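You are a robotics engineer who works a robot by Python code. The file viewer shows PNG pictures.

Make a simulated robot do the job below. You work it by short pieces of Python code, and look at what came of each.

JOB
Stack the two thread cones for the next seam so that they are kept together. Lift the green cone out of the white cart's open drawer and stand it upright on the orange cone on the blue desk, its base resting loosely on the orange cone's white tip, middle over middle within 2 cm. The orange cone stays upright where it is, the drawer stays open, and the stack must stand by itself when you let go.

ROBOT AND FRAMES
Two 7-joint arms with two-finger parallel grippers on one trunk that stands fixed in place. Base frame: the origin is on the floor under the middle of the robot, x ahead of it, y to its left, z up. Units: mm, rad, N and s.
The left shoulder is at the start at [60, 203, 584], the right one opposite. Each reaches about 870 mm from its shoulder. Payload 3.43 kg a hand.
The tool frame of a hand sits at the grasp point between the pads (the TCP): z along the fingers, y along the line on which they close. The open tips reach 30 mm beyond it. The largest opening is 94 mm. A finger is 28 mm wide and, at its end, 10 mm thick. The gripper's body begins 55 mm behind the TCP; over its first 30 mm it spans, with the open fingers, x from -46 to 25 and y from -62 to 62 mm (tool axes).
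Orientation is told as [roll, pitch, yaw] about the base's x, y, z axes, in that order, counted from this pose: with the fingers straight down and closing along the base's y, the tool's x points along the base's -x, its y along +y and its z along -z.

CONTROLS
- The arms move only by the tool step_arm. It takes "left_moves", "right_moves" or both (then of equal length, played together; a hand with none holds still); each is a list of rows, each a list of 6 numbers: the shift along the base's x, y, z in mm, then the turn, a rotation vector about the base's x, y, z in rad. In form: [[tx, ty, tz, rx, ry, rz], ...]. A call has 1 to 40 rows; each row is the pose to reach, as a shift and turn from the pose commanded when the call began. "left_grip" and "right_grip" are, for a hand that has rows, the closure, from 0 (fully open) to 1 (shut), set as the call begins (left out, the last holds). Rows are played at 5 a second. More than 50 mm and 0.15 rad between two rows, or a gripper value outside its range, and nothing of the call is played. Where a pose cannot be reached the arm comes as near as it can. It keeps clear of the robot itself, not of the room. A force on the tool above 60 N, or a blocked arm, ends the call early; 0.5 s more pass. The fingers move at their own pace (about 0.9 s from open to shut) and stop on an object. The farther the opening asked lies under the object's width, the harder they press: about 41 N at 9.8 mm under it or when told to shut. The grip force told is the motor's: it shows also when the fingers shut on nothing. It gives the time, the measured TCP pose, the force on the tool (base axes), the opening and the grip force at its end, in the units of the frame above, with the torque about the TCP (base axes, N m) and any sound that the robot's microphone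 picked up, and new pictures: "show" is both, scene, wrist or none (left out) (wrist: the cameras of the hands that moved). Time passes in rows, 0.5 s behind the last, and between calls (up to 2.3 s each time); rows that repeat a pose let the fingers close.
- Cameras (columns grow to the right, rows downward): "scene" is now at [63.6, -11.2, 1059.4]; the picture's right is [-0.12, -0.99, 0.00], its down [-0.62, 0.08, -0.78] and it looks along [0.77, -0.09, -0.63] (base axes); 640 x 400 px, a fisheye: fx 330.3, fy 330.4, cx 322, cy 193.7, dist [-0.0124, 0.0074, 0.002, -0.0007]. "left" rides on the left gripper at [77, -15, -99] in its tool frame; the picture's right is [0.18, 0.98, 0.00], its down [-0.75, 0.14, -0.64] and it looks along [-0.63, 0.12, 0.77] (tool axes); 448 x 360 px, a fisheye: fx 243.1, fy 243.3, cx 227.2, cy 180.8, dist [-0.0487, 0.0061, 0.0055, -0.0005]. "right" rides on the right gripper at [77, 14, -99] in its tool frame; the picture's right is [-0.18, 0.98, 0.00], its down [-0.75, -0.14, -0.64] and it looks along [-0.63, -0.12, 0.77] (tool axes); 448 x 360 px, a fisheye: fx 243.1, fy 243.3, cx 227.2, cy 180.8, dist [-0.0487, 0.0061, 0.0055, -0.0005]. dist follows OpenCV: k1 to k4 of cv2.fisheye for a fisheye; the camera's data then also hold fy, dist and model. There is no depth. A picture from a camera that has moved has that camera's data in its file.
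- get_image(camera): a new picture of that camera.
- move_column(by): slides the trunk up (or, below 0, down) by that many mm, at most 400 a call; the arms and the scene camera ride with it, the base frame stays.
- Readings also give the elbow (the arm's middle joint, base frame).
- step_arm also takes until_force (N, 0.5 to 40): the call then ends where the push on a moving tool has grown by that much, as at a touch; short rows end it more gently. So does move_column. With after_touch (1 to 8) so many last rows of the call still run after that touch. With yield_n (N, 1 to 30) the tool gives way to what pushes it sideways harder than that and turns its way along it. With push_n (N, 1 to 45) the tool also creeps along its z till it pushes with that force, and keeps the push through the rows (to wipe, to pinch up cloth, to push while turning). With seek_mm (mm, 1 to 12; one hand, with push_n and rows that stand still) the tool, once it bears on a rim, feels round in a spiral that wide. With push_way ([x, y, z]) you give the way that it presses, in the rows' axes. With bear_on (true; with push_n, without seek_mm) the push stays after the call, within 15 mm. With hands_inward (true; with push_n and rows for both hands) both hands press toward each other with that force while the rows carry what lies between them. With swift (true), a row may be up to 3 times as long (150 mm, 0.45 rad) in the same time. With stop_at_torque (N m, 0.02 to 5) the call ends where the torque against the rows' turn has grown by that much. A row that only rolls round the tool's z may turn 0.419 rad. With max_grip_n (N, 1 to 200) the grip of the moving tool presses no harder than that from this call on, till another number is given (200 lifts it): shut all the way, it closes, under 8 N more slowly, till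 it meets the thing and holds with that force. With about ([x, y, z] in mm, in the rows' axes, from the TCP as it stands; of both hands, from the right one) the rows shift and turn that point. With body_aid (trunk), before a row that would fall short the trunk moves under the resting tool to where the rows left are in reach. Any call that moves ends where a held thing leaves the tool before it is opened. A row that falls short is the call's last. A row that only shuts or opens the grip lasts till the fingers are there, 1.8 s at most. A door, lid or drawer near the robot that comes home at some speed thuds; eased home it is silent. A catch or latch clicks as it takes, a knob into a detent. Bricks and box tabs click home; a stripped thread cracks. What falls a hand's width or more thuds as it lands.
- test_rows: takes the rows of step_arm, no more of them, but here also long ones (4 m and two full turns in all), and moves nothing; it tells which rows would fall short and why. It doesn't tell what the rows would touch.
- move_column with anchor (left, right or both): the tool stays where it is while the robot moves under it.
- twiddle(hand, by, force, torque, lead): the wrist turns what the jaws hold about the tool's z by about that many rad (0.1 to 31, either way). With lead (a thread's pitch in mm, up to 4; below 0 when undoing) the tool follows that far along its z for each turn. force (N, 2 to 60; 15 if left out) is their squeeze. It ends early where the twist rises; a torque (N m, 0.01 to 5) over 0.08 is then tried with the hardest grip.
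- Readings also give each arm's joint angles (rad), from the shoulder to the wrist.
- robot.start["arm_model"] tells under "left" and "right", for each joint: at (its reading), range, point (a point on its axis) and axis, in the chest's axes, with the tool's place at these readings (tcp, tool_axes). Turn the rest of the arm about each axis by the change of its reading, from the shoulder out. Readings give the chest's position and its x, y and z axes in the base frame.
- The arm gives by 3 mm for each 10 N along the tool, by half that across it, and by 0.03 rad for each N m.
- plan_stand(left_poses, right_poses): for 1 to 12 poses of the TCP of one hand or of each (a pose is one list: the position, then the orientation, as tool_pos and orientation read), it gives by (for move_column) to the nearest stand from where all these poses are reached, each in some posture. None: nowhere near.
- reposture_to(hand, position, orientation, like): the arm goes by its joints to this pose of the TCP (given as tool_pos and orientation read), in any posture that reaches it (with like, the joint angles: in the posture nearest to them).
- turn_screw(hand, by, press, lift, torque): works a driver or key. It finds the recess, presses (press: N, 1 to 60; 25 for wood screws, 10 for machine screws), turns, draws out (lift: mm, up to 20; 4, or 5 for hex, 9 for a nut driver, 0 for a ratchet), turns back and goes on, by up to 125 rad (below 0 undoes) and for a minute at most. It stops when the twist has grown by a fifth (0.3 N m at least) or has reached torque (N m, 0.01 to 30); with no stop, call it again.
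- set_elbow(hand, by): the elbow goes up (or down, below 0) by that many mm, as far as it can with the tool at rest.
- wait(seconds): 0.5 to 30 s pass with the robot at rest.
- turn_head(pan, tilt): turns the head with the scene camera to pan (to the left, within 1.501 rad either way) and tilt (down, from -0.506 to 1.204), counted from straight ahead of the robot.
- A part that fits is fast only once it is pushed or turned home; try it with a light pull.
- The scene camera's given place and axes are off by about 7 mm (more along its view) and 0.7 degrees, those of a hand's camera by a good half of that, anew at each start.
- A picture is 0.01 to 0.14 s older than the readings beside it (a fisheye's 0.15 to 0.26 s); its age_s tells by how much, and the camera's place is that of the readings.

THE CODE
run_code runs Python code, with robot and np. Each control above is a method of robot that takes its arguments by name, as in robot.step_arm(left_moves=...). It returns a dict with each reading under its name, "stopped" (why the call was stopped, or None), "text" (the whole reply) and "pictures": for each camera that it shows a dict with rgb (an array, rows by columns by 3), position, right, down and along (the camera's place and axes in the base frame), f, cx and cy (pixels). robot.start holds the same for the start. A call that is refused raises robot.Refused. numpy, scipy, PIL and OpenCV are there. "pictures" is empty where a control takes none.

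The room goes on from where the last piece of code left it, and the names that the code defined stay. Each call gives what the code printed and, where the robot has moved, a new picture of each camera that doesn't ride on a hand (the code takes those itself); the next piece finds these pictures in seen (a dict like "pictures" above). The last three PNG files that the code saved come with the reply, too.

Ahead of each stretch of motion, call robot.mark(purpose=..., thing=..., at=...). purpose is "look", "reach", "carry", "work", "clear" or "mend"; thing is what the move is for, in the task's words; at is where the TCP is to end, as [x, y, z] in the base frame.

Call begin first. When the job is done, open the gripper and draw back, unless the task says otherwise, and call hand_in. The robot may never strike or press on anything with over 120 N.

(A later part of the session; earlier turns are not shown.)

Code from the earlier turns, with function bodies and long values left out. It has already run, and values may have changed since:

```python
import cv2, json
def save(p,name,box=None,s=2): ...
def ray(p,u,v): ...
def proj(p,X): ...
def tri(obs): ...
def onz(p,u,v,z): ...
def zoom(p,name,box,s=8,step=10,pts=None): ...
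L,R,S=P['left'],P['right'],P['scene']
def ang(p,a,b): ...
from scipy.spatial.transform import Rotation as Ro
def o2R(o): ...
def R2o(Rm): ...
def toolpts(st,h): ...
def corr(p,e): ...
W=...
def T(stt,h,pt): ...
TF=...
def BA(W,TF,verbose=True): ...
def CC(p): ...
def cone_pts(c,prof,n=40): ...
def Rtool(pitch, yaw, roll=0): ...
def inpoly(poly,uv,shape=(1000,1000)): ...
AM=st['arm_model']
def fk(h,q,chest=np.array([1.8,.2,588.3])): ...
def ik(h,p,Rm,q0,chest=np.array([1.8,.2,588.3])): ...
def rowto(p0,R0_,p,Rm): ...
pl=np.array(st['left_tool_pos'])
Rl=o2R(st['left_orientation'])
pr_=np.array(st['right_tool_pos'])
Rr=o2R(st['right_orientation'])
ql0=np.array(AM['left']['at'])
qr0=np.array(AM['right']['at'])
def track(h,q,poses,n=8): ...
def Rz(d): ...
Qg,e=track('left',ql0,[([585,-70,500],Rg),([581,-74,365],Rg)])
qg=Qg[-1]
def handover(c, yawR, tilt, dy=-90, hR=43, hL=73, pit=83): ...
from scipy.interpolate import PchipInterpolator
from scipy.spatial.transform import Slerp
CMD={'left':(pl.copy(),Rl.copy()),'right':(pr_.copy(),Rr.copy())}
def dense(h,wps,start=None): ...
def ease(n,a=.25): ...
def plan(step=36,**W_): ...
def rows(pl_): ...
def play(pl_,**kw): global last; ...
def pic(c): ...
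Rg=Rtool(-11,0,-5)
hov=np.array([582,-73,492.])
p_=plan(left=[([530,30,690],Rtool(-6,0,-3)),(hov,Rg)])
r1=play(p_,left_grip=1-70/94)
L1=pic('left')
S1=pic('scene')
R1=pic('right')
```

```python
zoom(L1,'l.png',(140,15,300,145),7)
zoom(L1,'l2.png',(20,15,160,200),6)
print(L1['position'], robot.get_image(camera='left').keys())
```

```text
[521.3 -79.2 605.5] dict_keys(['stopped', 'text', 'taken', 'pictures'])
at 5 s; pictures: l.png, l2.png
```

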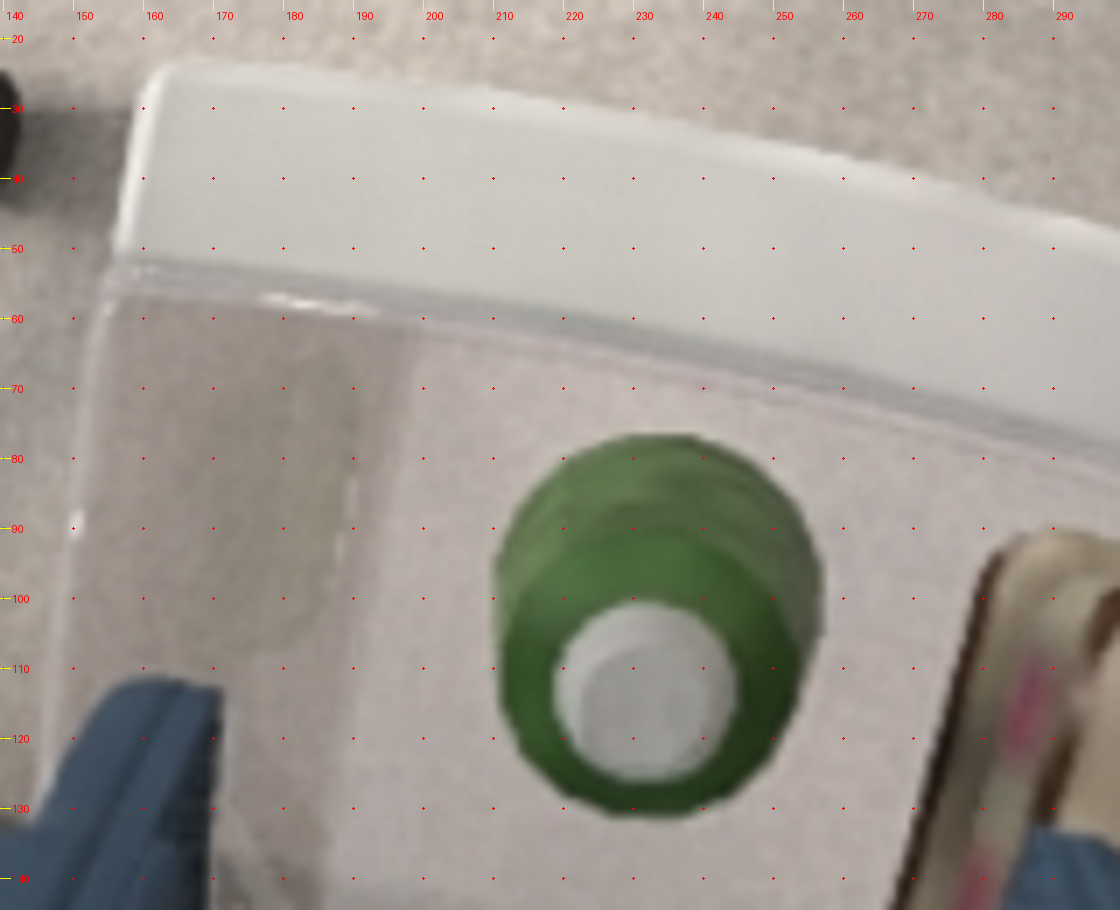

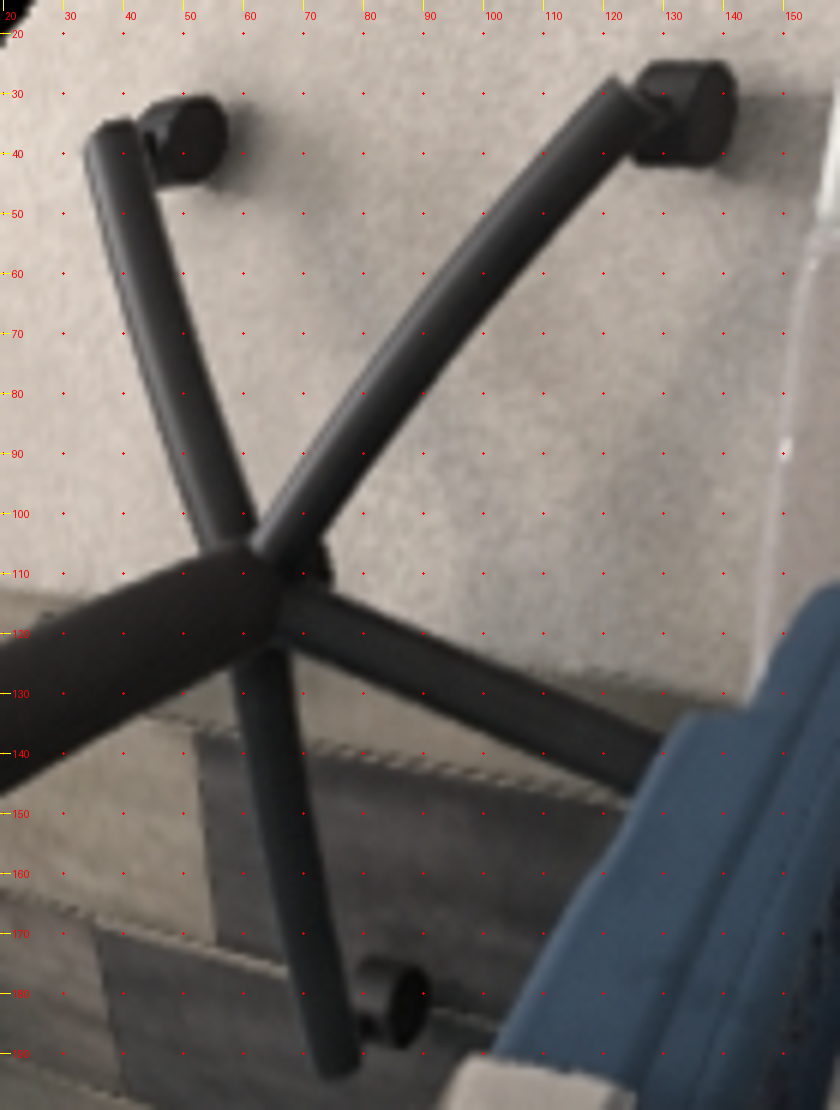

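```python
W['gtip'].append((L1,231.7,113.3)); W['lipRi'].append((L1,156.5,51)); W['lipRo'].append((L1,161.5,24.5))
W['c1'].append((L1,133.3,33.5)); W['c2'].append((L1,49.7,38)); W['c4']=[(L1,84.5,181.5),(L,72,130.8)]
W['gb']=[(L1,233.6,99.5),(S,318,293.5)]
TF+= [('left',r1,L1,'n',-1,171.5,113)]
E,X=BA(W,TF)
L1c=CC(L1)
print('shoulder',onz(L1c,232.4,110.7,350),onz(L1c,210.8,110.7,350),onz(L1c,254,110.7,350))
print('base',onz(L1c,233.6,99.5,275),onz(L1c,210,99,275),onz(L1c,257.2,100,275))
print('top',onz(L1c,232,116,374))
print('wall',onz(L1c,150.5,89,442),onz(L1c,200,61,442),'fabric',onz(L1c,290,125,380),onz(L1c,274,120,280))
```

```text
cost 21.416009070379282
scene [ 5.0760e+00  9.6230e-01  9.7937e+00 -8.7000e-03  9.2000e-03  8.0000e-03]
left [ 8.6030e-01  1.9374e+00  8.4660e-01 -9.0000e-04  4.9000e-03 -9.0000e-04]
right [-2.2659e+00 -6.7110e-01  3.2516e+00  2.0000e-04  2.7000e-03 -1.2000e-03]
[ 23.9  21.8  39.7 -63.7  14.1 -13.1  29.5  -0.   -0.3  -0.4  -0.1   0.5
  -0.5]
gtip [574.7 -73.8 370. ] [1.6 0.8 4.9]
lipRi [ 523.6 -133.8  444.3] [1.1 1.  2.9]
lipRo [ 503.9 -134.2  442.6] [1.1 0.9 2.6]
lipLi [522.6 205.1 445.5] [2.3 1.7 4.1]
lipLo [501.3 203.9 446.5] [2.2 1.6 4. ]
d1 [618.4 166.4 389.3] [3.1 1.8 5. ]
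d2 [580.9 128.8 390.2] [2.7 1.5 4.7]
d4 [651.  128.5 387.1] [3.3 1.7 5.1]
d5 [578.3  57.6 387.8] [2.7 1.4 4.7]
d6 [617.3  57.2 388.1] [2.9 1.4 4.8]
fabFL [760.1 180.8 385.1] [4.6 2.1 5.9]
c1 [ 481.9 -349.    25.5] [2.1 3.  7.3]
c2 [ 480.8 -647.9   25.7] [2.5 5.7 7.8]
c3 [ 767.5 -256.7   26.3] [10.2  3.8 18.3]
otip [774.5 -98.5 883.8] [5.  2.2 2.3]
osh [778.8 -99.3 862.5] [5.1 2.2 2.4]
otb [771.9 -98.3 782.7] [5.1 2.3 3. ]
dr2R [ 756.7 -135.3  545.5] [7.4 1.5 6.9]
dr2L [747.4 203.5 550.7] [3.9 1.8 4.1]
c4 [ 950.8 -505.7    9.9] [39.8 40.9 57. ]
gb [574.8 -73.5 280.5] [1.8 1.  6.1]
('right', 'right', 'n', 1, array([-2.2,  0.2]))
('right', 'scene', 'n', 1, array([ 1.6, -0.6]))
('right', 'scene', 'f', -1, array([-0.6, -1.8]))
shoulder [576.1 -73.1 350. ] [580.8 -95.7 350. ] [571.  -50.7 350. ]
base [575.7 -73.3 275. ] [ 581.4 -105.   275. ] [569.2 -41.8 275. ]
top [576.5 -72.8 374. ]
wall [ 551.3 -134.5  442. ] [ 527.  -102.9  442. ] fabric [570.7 -16.4 380. ] [590.4 -13.2 280. ]
at 5 s; pictures: none, as the robot has not moved
```

```python
def meas(h,r=None):
    r=r or last; return np.array(r[h+'_tool_pos']),o2R(r[h+'_orientation'])
tgt=CMD['left'][0]+np.array([579.7,-72,366.5])-meas('left')[0]
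robot.mark(purpose='reach',thing='green cone',at=[580,-72,366.5])
r2=play(plan(step=22,left=[(tgt,Rg)]),left_grip=1-64/94)
L2=pic('left');save(L2,'l.png')
gc=[575.5,-73.5,266]
prof=[(0,26),(13,32),(93,22.5),(103,13.5),(113,10)]
zoom(L2,'l.png',(120,60,340,260),4,1000,proj(CC(L2),cone_pts(gc,prof)))
```

```text
None
clock: 6.8
left_tool_pos: [580.8, -71.8, 366.2]
left_orientation: [-0.085, 0.194, -0.001]
left_wrist_force: [0.0, -0.4, -1.2]
left_ft_torque: [0.01, 0.02, -0.01]
left_grip_width: 64.1
left_gripper_force: 0.1
left_joint angles: [-0.358, 1.269, 0.084, 0.997, -0.264, 1.173, 0.572]
left_elbow: [373.2, 110.9, 691.3]
right_tool_pos: [425.5, -203.9, 859.5]
right_orientation: [0.002, 0.002, -0.001]
right_wrist_force: [0.3, 0.4, -0.3]
right_ft_torque: [-0.01, 0.03, 0.01]
right_grip_width: 94.1
right_gripper_force: 0.1
right_joint angles: [-0.37, 0.192, 0.07, 1.114, -0.358, 1.967, 0.323]
right_elbow: [153.0, -274.8, 908.7]
left joints allow a turn about the tool's z of: [3.84, -2.793]
trunk travel left (down, up): [-139.0, 111.0]
chest position: [2.2, -0.3, 588.3]
chest axes: [[1.0, 0.0, -0.0028], [0.0, 1.0, 0.0009], [0.0028, -0.0009, 1.0]]
head pan, tilt: [-0.122, 0.675]
at 7 s; pictures: scene, l.png
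```

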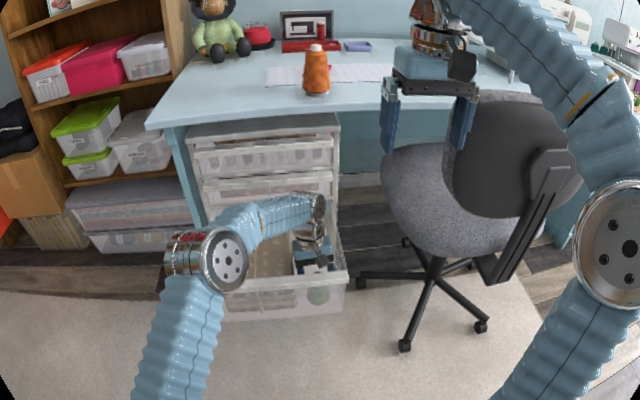

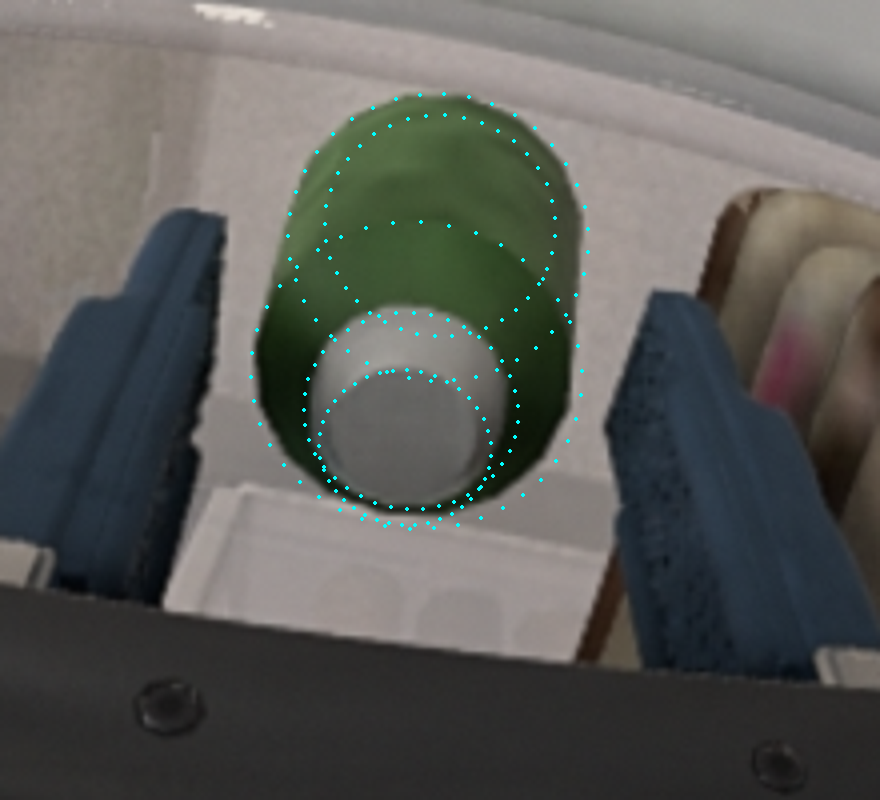

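```python
r3=play({'left':[CMD['left']]},left_grip=1.0,max_grip_n=25)
L3=pic('left')
zoom(L3,'l.png',(120,60,340,260),4,1000,proj(CC(L3),cone_pts(gc,prof)))
```

```text
None
clock: 7.9
left_tool_pos: [580.9, -72.2, 366.6]
left_orientation: [-0.08, 0.192, 0.001]
left_wrist_force: [0.4, -0.1, 1.9]
left_mean force: [-0.13, -0.3, 0.67]
left_ft_torque: [0.08, 0.05, 0.04]
left_grip_width: 41.1
left_gripper_force: 21.9
left_joint angles: [-0.361, 1.271, 0.08, 0.991, -0.265, 1.176, 0.576]
left_elbow: [376.9, 110.1, 691.6]
right_tool_pos: [425.5, -203.9, 859.4]
right_orientation: [0.002, 0.002, -0.001]
right_wrist_force: [-0.6, 0.3, 0.0]
right_mean force: [-0.03, -0.02, -0.03]
right_ft_torque: [0.01, 0.02, 0.0]
right_grip_width: 94.1
right_gripper_force: 0.1
right_joint angles: [-0.37, 0.192, 0.07, 1.114, -0.358, 1.967, 0.323]
right_elbow: [154.5, -281.3, 909.8]
left joints allow a turn about the tool's z of: [3.84, -2.793]
trunk travel left (down, up): [-139.0, 111.0]
chest position: [2.2, -0.3, 588.3]
chest axes: [[1.0, 0.0, -0.0027], [0.0, 1.0, 0.0009], [0.0027, -0.0009, 1.0]]
head pan, tilt: [-0.122, 0.675]
at 8 s; pictures: scene, l.png
```

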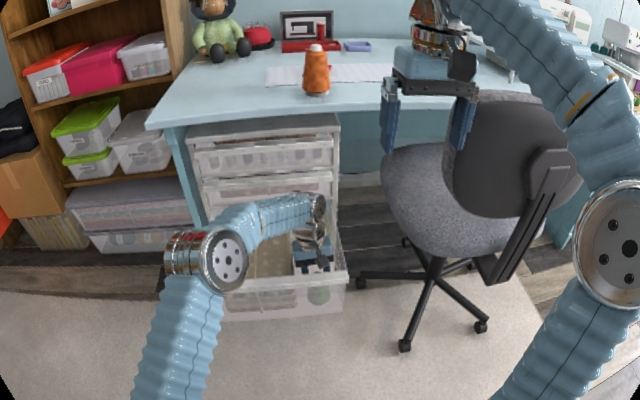

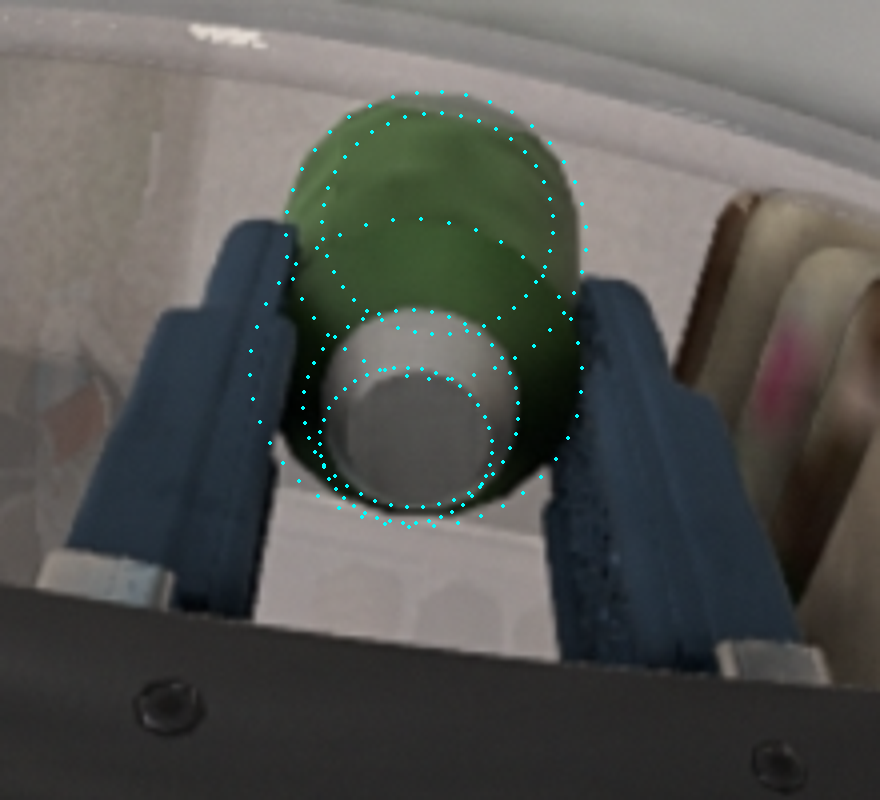

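```python
import time
def jac(h,q):
    m=AM[h];Rm=np.eye(3);t=np.zeros(3);PP=[];AA=[]
    for i in range(7):
        p=np.array(m['point'][i]);a=np.array(m['axis'][i]);a=a/np.linalg.norm(a)
        PP.append(Rm@p+t);AA.append(Rm@a)
        Ri=cv2.Rodrigues(a*(q[i]-m['at'][i]))[0]
        t=t+Rm@(p-Ri@p);Rm=Rm@Ri
    x=Rm@np.array(m['tcp'])+t;PP=np.array(PP);AA=np.array(AA)
    return x+[1.8,.2,588.3],Rm@np.array(m['tool_axes']).T,np.vstack([np.cross(AA,x-PP).T,200*AA.T])
def ftrack(h,q,poses,n=10):
    p0,Ra,_=jac(h,q);Q=[q];emax=0
    for p,Rm in poses:
        rv=cv2.Rodrigues(Rm@Ra.T)[0].ravel()
        for s in np.linspace(0,1,n+1)[1:]:
            pt=p0+(np.array(p)-p0)*s;Rt=cv2.Rodrigues(rv*s)[0]@Ra
            for it in range(2):
                x,Rx,J=jac(h,q);e=np.r_[pt-x,200*cv2.Rodrigues(Rt@Rx.T)[0].ravel()]
                q=q+J.T@np.linalg.solve(J@J.T+25*np.eye(6),e)
            emax=max(emax,np.linalg.norm(e));Q.append(q)
        p0,Ra=np.array(p,float),Rm
    return np.array(Q),emax
Rrel=Rtool(-11,0,0)
def handover(c,yawR,tilt,dy=-90,hR=42,hL=72,pit=85):
    A=Rz(yawR)@Ro.from_euler('xy',[tilt[0],-tilt[1]],degrees=True).as_matrix()
    Rr_=A@Rtool(pit,0); Rl_=A@Rz(dy)@Rrel
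    tip=np.array(c)+A[:,2]*(hL-hR)
    return (tip-30*Rl_[:,2],Rl_),(np.array(c,float),Rr_),A
qg=np.array(r3['left_joint angles']);qup=ftrack('left',qg,[([580,-70,570],Rg)])[0][-1]
rng=np.random.default_rng(0);res=[];t0=time.time()
while time.time()-t0<25:
    c=rng.uniform([480,-60,620],[610,140,850]);yr=rng.uniform(5,55);tl=rng.uniform([-45,-40],[0,0]);dy=rng.uniform(-100,-60)
    (a,Ra),(b,Rb),A=handover(c,yr,tl,dy)
    wl=a-205*Ra[:,2]
    if np.linalg.norm(wl-[60,203,584])>630: continue
    Ql,el=ftrack('left',qup,[(a,Ra)],6)
    Qr,er=ftrack('right',qr0,[(b-Rb[:,2]*85,Rb),(b,Rb),([775,-99,945],Rtool(85,14))],8)
    cost=np.abs(np.diff(Qr,axis=0)).sum()+np.abs(np.diff(Ql,axis=0)).sum()
    tilt=np.degrees(np.arccos(A[2,2]))
    res.append((cost+tilt*.03,cost,tilt,c.round(),round(yr),tl.round(),round(dy),round(max(el,er),1),Ql[-1].round(2),Qr[16].round(2),Qr[-1].round(2)))
res.sort(key=lambda r:r[0]);print(len(res))
for r in res[:12]: print(*r)
```

```text
2327
10.706660837789169 9.481986749362026 40.82246961423814 [506.  94. 667.] 42 [-17. -38.] -62 6.2 [0.07 0.66 0.36 0.98 0.16 1.89 0.04] [-0.56  0.35  0.14  1.9  -0.73  0.35  0.17] [-0.28  0.67  0.13  0.74 -0.55  0.38  0.13]
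10.803418326960923 9.406244046114582 46.572476028211355 [489.  36. 763.] 38 [-27. -39.] -77 6.6 [-0.02  0.59  0.46  0.9   0.22  1.86 -0.03] [-0.5   0.16  0.21  1.8  -0.51  0.64 -0.22] [-0.33  0.67  0.01  0.74 -0.4   0.36  0.05]
11.013792661151514 9.699226390883101 43.81887567561376 [514.  -5. 669.] 34 [-24. -38.] -77 5.7 [-0.06  0.76  0.46  0.93  0.1   1.77 -0.15] [-0.44  0.19  0.09  2.03 -0.75  0.33  0.05] [-0.3   0.67  0.09  0.74 -0.5   0.37  0.1 ]
11.05859473809703 9.659511260932593 46.63611590548124 [502. -58. 667.] 27 [-27. -40.] -75 6.2 [-0.13  0.84  0.5   0.89  0.12  1.76 -0.11] [-0.38  0.09  0.09  2.11 -0.81  0.38  0.09] [-0.29  0.67  0.11  0.74 -0.53  0.37  0.12]
11.071351235978888 9.812036334494726 41.9771633828054 [536. 104. 682.] 39 [-26. -34.] -67 6.2 [ 0.1   0.66  0.38  0.9   0.14  1.84 -0.1 ] [-0.57  0.41  0.13  1.81 -0.88  0.34  0.18] [-0.26  0.67  0.18  0.74 -0.62  0.38  0.16]
11.083566424356246 9.942233253563302 38.044439026431476 [526.  86. 737.] 43 [-27. -28.] -68 6.4 [-0.01  0.56  0.36  0.89  0.11  1.82 -0.  ] [-0.54  0.29  0.14  1.83 -0.62  0.28 -0.15] [-0.33  0.67  0.01  0.74 -0.41  0.36  0.05]
11.15569464367241 9.98803801410865 38.92188765212534 [489. 129. 678.] 55 [ -4. -39.] -97 7.3 [ 0.08  0.64  0.4   0.94  0.02  2.01 -0.39] [-0.51  0.4   0.22  1.81 -0.28  0.41 -0.2 ] [-0.36  0.67 -0.07  0.74 -0.29  0.35 -0.01]
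11.201981968742105 10.049504336066393 38.415921089190384 [536. 108. 709.] 44 [-26. -29.] -67 6.9 [ 0.06  0.56  0.34  0.95  0.13  1.78 -0.03] [-0.56  0.37  0.11  1.81 -0.7   0.24 -0.08] [-0.31  0.67  0.05  0.74 -0.46  0.37  0.08]
11.32175307854159 9.772888259876083 51.62882728885025 [490. -12. 756.] 26 [-38. -38.] -65 5.7 [-0.02  0.61  0.5   0.98  0.28  1.73  0.02] [-0.49  0.09  0.19  1.91 -0.77  0.64 -0.05] [-0.29  0.67  0.11  0.74 -0.54  0.37  0.12]
11.331900397939624 9.931509776072152 46.67968739558235 [523.  55. 712.] 31 [-33. -35.] -73 6.3 [ 0.05  0.65  0.46  0.92  0.17  1.8  -0.19] [-0.53  0.28  0.18  1.87 -0.96  0.49  0.21] [-0.25  0.67  0.22  0.74 -0.67  0.39  0.18]
11.36068006114814 10.171625793574355 39.635142252459474 [534. 106. 633.] 47 [-17. -37.] -94 6.7 [ 0.11  0.69  0.42  1.    0.01  1.78 -0.46] [-0.51  0.46  0.11  1.85 -0.53  0.22 -0.13] [-0.34  0.67 -0.01  0.74 -0.38  0.36  0.04]
11.375032463110777 9.880202386044957 49.82766923552736 [518.  -6. 696.] 26 [-35. -38.] -72 6.0 [-0.    0.72  0.5   0.95  0.19  1.72 -0.15] [-0.46  0.19  0.15  1.97 -0.95  0.49  0.15] [-0.26  0.67  0.19  0.74 -0.63  0.38  0.17]
at 8 s; pictures: none, as the robot has not moved
```

```python
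(a,Ra),(b,Rb),A=handover((515,70,720),45,(-22,-29),-80)
pre=b-Rb[:,2]*90
print(a.round(),Ra.round(2),pre.round(),Rb.round(2),A[:,2].round(2),sep='\n')
c0=CMD['left'][0]
pL=plan(step=34,left=[(c0+[1,0,100],Rg),(c0+[0,6,195],Rg),(a,Ra)])['left']
pR=plan(step=36,right=[(pre,Rb)])['right']
n=len(pL)+5
pL2=pL+[pL[-1]]*(n-len(pL));pR2=[CMD['right']]*(n-len(pR))+pR
def spheres(h,q):
    p,Rm,J=fk(h,q);S_=[]
    for s in np.linspace(0,1,7): S_.append([*(J[3]*(1-s)+J[5]*s),58])
    cy=14 if h=='right' else -15
    for t,r in [((0,0,-140),50),((0,35,-80),38),((0,-35,-80),38),((85,cy,-108),22)]: S_.append([*(p+Rm@t),r])
    w=54 if h=='right' else 28
    for z in(-40,-10,18):
        for s in(-1,1): S_.append([*(p+Rm@[0,s*w,z]),16])
    if h=='left':
        for z in (45,80): S_.append([*(p+Rm@[0,0,z]),34])
    return np.array(S_)
def check(pL2,pR2):
    ql=np.array(last['left_joint angles']);qr=np.array(last['right_joint angles'])
    for i,(l_,r_) in enumerate(zip(pL2,pR2)):
        ql=ftrack('left',ql,[l_],1)[0][-1];qr=ftrack('right',qr,[r_],1)[0][-1]
        A_,B_=spheres('left',ql),spheres('right',qr)
        d=np.linalg.norm(A_[:,None,:3]-B_[None,:,:3],axis=2)-A_[:,None,3]-B_[None,:,3]
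        print(i,l_[0].round(),r_[0].round(),'gap',d.min().round(),np.unravel_index(d.argmin(),d.shape),qr[4:].round(2))
check(pL2,pR2)
p_={'left':pL2,'right':pR2}
print(robot.test_rows(**rows(p_))['text'])
```

```text
[523. 102. 770.]
[[-0.85  0.47 -0.22]
 [ 0.52  0.7  -0.49]
 [-0.08 -0.53 -0.84]]
[460.  19. 770.]
[[-0.11 -0.78  0.61]
 [-0.63  0.53  0.57]
 [-0.77 -0.33 -0.55]]
[0.05 0.58 0.81]
0 [583. -72. 370.] [ 424. -203.  859.] gap 209.0 (np.int64(2), np.int64(16)) [-0.36  1.98  0.32]
1 [583. -72. 380.] [ 424. -203.  859.] gap 204.0 (np.int64(2), np.int64(16)) [-0.36  1.98  0.32]
2 [583. -72. 398.] [ 424. -203.  859.] gap 197.0 (np.int64(3), np.int64(16)) [-0.36  1.98  0.32]
3 [584. -72. 423.] [ 424. -203.  859.] gap 185.0 (np.int64(3), np.int64(16)) [-0.36  1.98  0.32]
4 [584. -72. 455.] [ 424. -203.  859.] gap 170.0 (np.int64(3), np.int64(16)) [-0.36  1.98  0.32]
5 [584. -71. 488.] [ 424. -203.  859.] gap 156.0 (np.int64(3), np.int64(16)) [-0.36  1.98  0.32]
6 [584. -69. 522.] [ 424. -203.  859.] gap 144.0 (np.int64(4), np.int64(16)) [-0.36  1.98  0.32]
7 [583. -66. 555.] [ 425. -201.  859.] gap 131.0 (np.int64(4), np.int64(16)) [-0.36  1.97  0.32]
8 [581. -60. 588.] [ 426. -195.  856.] gap 125.0 (np.int64(4), np.int64(16)) [-0.36  1.93  0.31]
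9 [578. -49. 620.] [ 427. -184.  852.] gap 126.0 (np.int64(10), np.int64(16)) [-0.36  1.86  0.29]
10 [572. -33. 649.] [ 429. -170.  846.] gap 116.0 (np.int64(10), np.int64(16)) [-0.36  1.76  0.26]
11 [565. -13. 675.] [ 432. -153.  839.] gap 115.0 (np.int64(10), np.int64(16)) [-0.37  1.64  0.23]
12 [557.   9. 700.] [ 435. -135.  832.] gap 113.0 (np.int64(9), np.int64(16)) [-0.37  1.52  0.19]
13 [549.  33. 721.] [ 438. -118.  825.] gap 109.0 (np.int64(9), np.int64(16)) [-0.37  1.4   0.14]
14 [540.  57. 740.] [ 441. -100.  818.] gap 110.0 (np.int64(15), np.int64(16)) [-0.37  1.27  0.1 ]
15 [533.  76. 754.] [443. -83. 811.] gap 98.0 (np.int64(15), np.int64(16)) [-0.37  1.14  0.05]
16 [527.  91. 763.] [446. -66. 804.] gap 88.0 (np.int64(15), np.int64(16)) [-0.37  1.02 -0.01]
17 [524.  99. 768.] [449. -48. 797.] gap 78.0 (np.int64(18), np.int64(16)) [-0.36  0.89 -0.07]
18 [523. 102. 770.] [452. -31. 790.] gap 65.0 (np.int64(18), np.int64(16)) [-0.35  0.75 -0.14]
19 [523. 102. 770.] [455. -14. 783.] gap 54.0 (np.int64(18), np.int64(16)) [-0.34  0.62 -0.23]
20 [523. 102. 770.] [457.   1. 777.] gap 45.0 (np.int64(18), np.int64(16)) [-0.31  0.52 -0.31]
21 [523. 102. 770.] [459.  11. 773.] gap 40.0 (np.int64(18), np.int64(16)) [-0.28  0.44 -0.39]
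22 [523. 102. 770.] [460.  17. 771.] gap 38.0 (np.int64(18), np.int64(16)) [-0.25  0.39 -0.44]
23 [523. 102. 770.] [460.  19. 770.] gap 37.0 (np.int64(18), np.int64(16)) [-0.24  0.38 -0.46]
every row is in reach
at 8 s; pictures: scene
```

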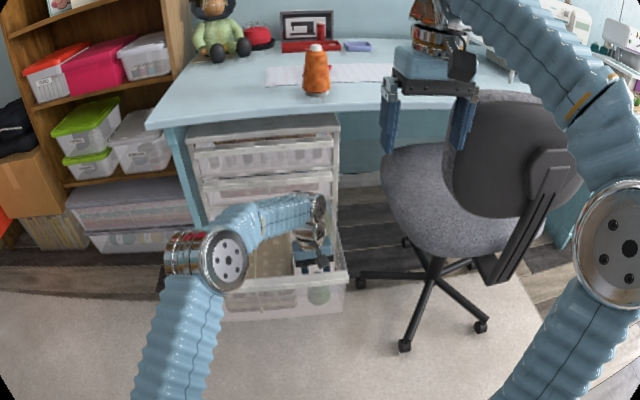

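```python
robot.mark(purpose='carry',thing='green cone',at=[float(x) for x in a.round()])
r4=play(p_)
L4,R4,S4=pic('left'),pic('right'),pic('scene')
def cone3(B,n,prof,k=36):
    n=np.array(n)/np.linalg.norm(n);u=np.cross(n,[1,0,0]);u/=np.linalg.norm(u);v=np.cross(n,u)
    t=np.linspace(0,2*np.pi,k,endpoint=False)[:,None]
    return np.concatenate([np.array(B)+h*n+r*(np.cos(t)*u+np.sin(t)*v) for h,r in prof])
B=b-A[:,2]*42
zoom(L4,'l.png',(120,60,340,260),4,1000,proj(CC(L4),cone3(B,A[:,2],prof)))
zoom(R4,'r.png',(0,0,448,300),3,1000,proj(CC(R4),cone3(B,A[:,2],prof)))
zoom(S4,'s.png',(150,90,330,250),6,1000,proj(CC(S4),cone3(B,A[:,2],prof)))
```

```text
None
clock: 13.8
left_tool_pos: [520.9, 102.2, 768.7]
left_orientation: [-0.563, -0.076, -0.543]
left_wrist_force: [0.5, 0.7, 0.0]
left_ft_torque: [0.01, 0.04, -0.03]
left_grip_width: 41.0
left_gripper_force: 21.7
left_joint angles: [-0.021, 0.553, 0.412, 0.981, 0.033, 1.785, -0.127]
left_elbow: [271.5, 282.6, 850.7]
right_tool_pos: [456.5, 19.3, 769.1]
right_orientation: [-0.533, -0.869, 1.406]
right_wrist_force: [-0.7, 0.7, -0.9]
right_ft_torque: [0.0, -0.01, -0.01]
right_grip_width: 94.1
right_gripper_force: 0.1
right_joint angles: [-0.459, -0.003, 0.18, 2.014, -0.251, 0.37, -0.447]
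right_elbow: [89.6, -301.4, 915.1]
left joints allow a turn about the tool's z of: [3.316, -3.316]
right joints allow a turn about the tool's z of: [3.316, -2.443]
trunk travel left (down, up): [-139.0, 111.0]
chest position: [1.9, 0.3, 588.5]
chest axes: [[1.0, 0.0, -0.0022], [0.0, 1.0, -0.0002], [0.0022, 0.0002, 1.0]]
head pan, tilt: [-0.122, 0.675]
at 14 s; pictures: scene, l.png, r.png, s.png
```

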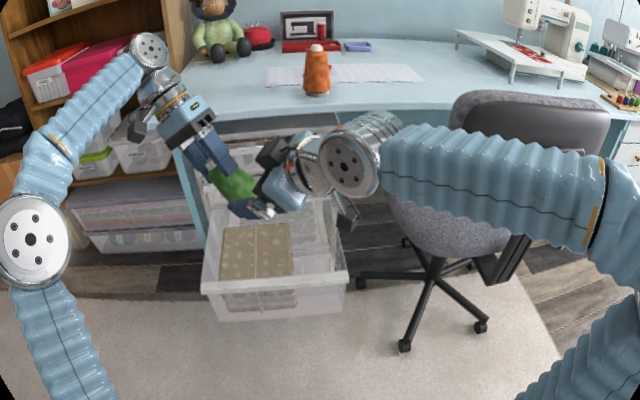

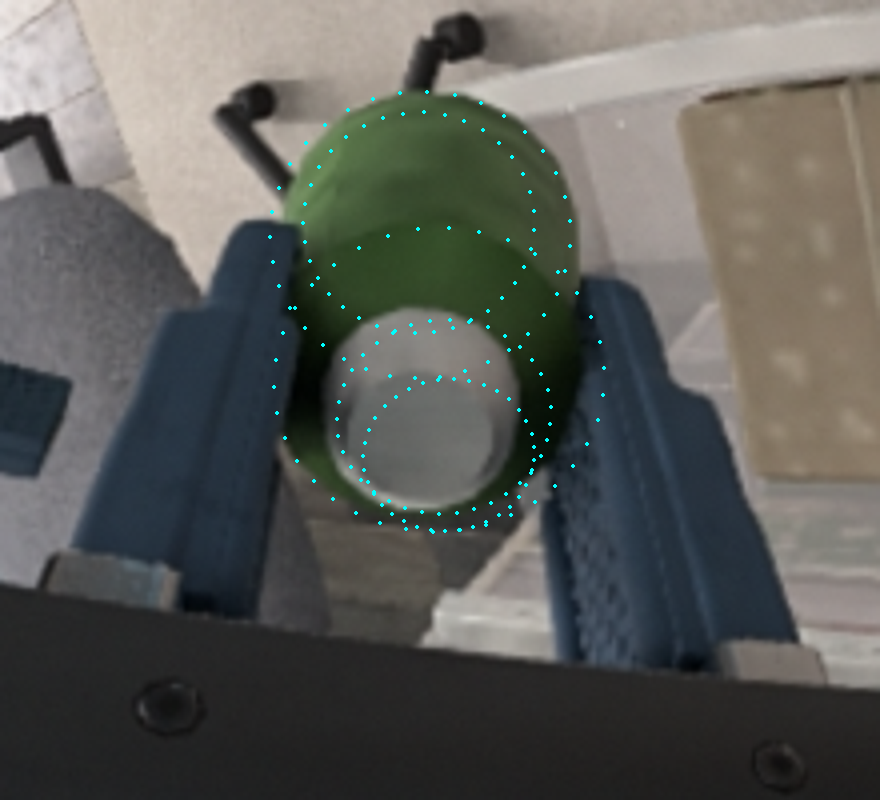

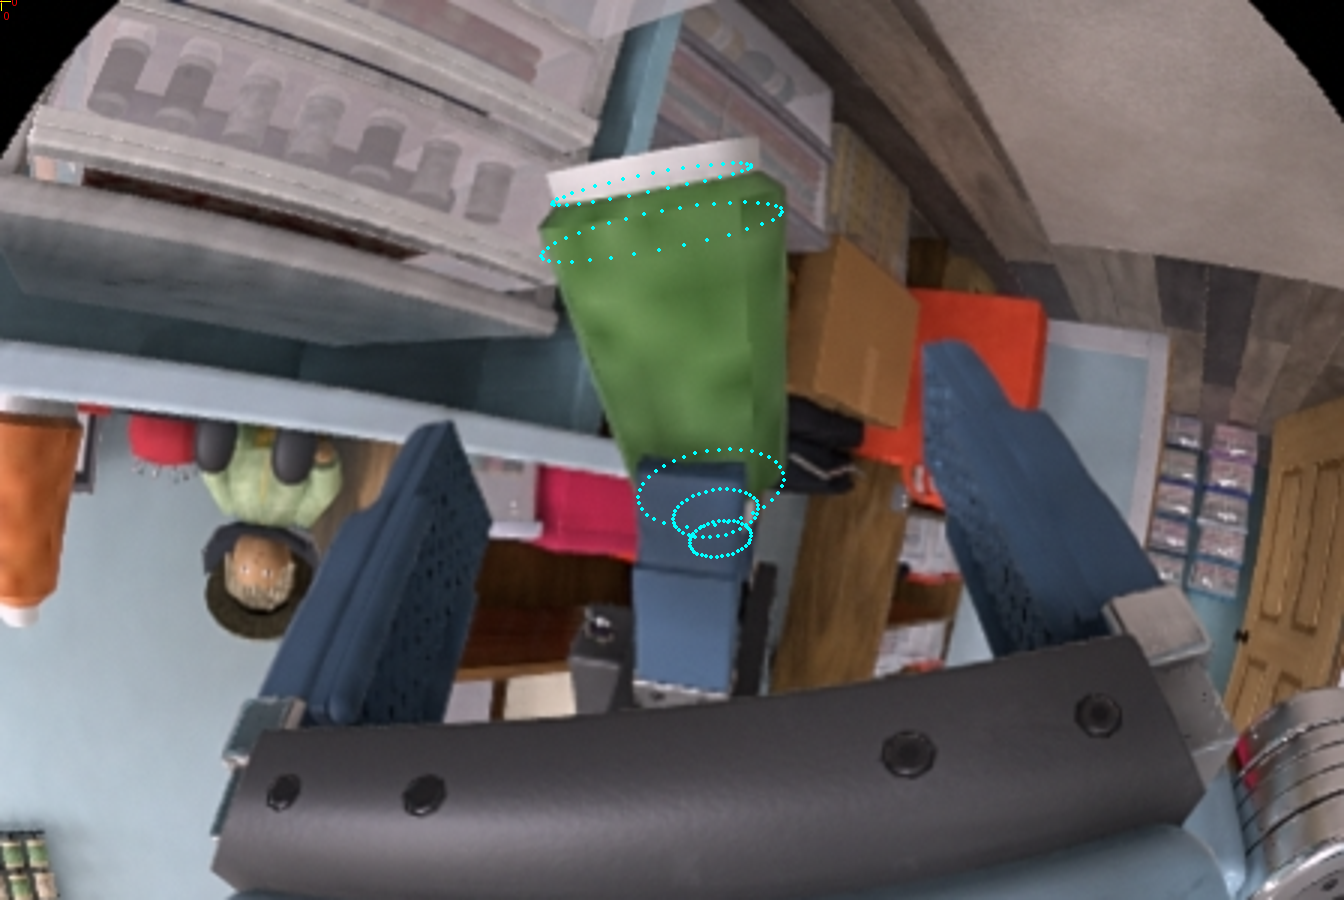

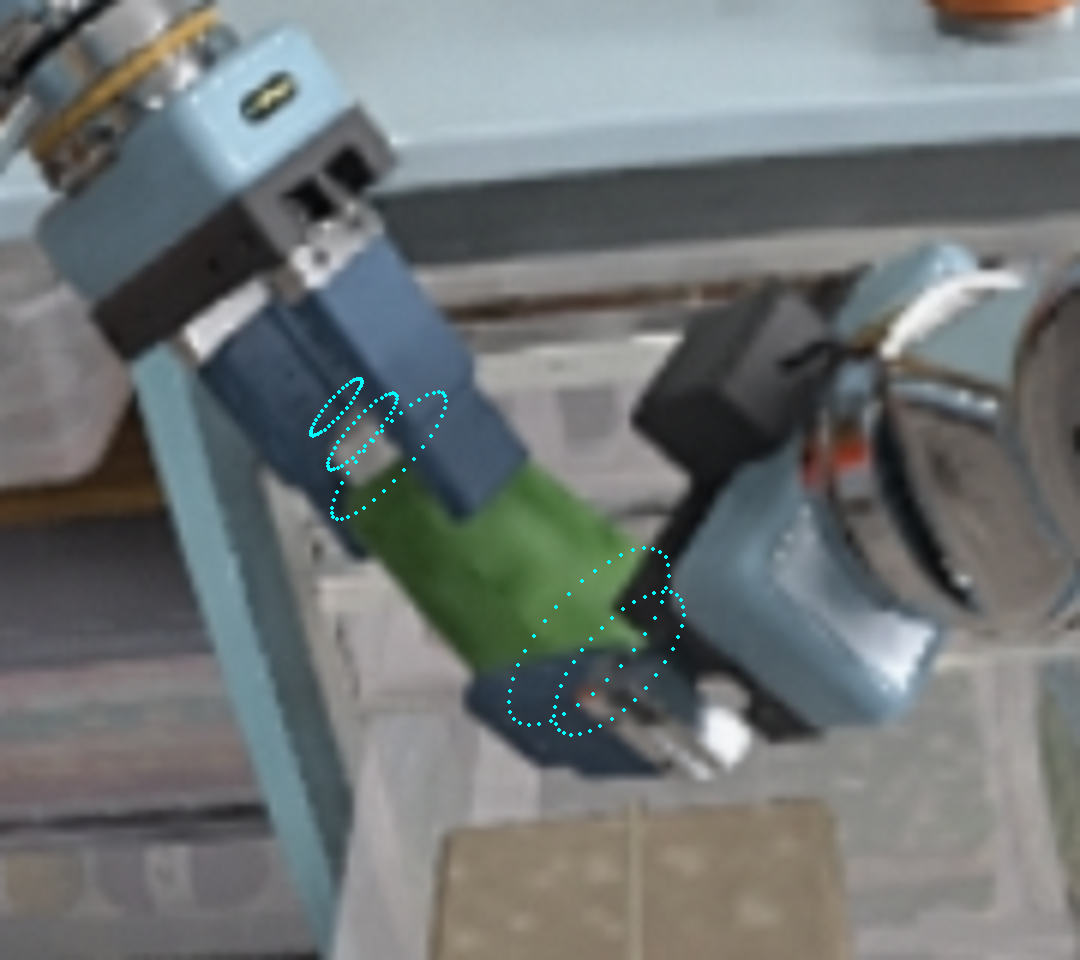

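```python
zoom(R4,'r.png',(165,35,285,185),7,10)
zoom(R4,'r2.png',(0,120,60,220),10,10)
zoom(L4,'l.png',(175,70,285,200),8,10)
```

```text
at 14 s; pictures: r.png, r2.png, l.png
```

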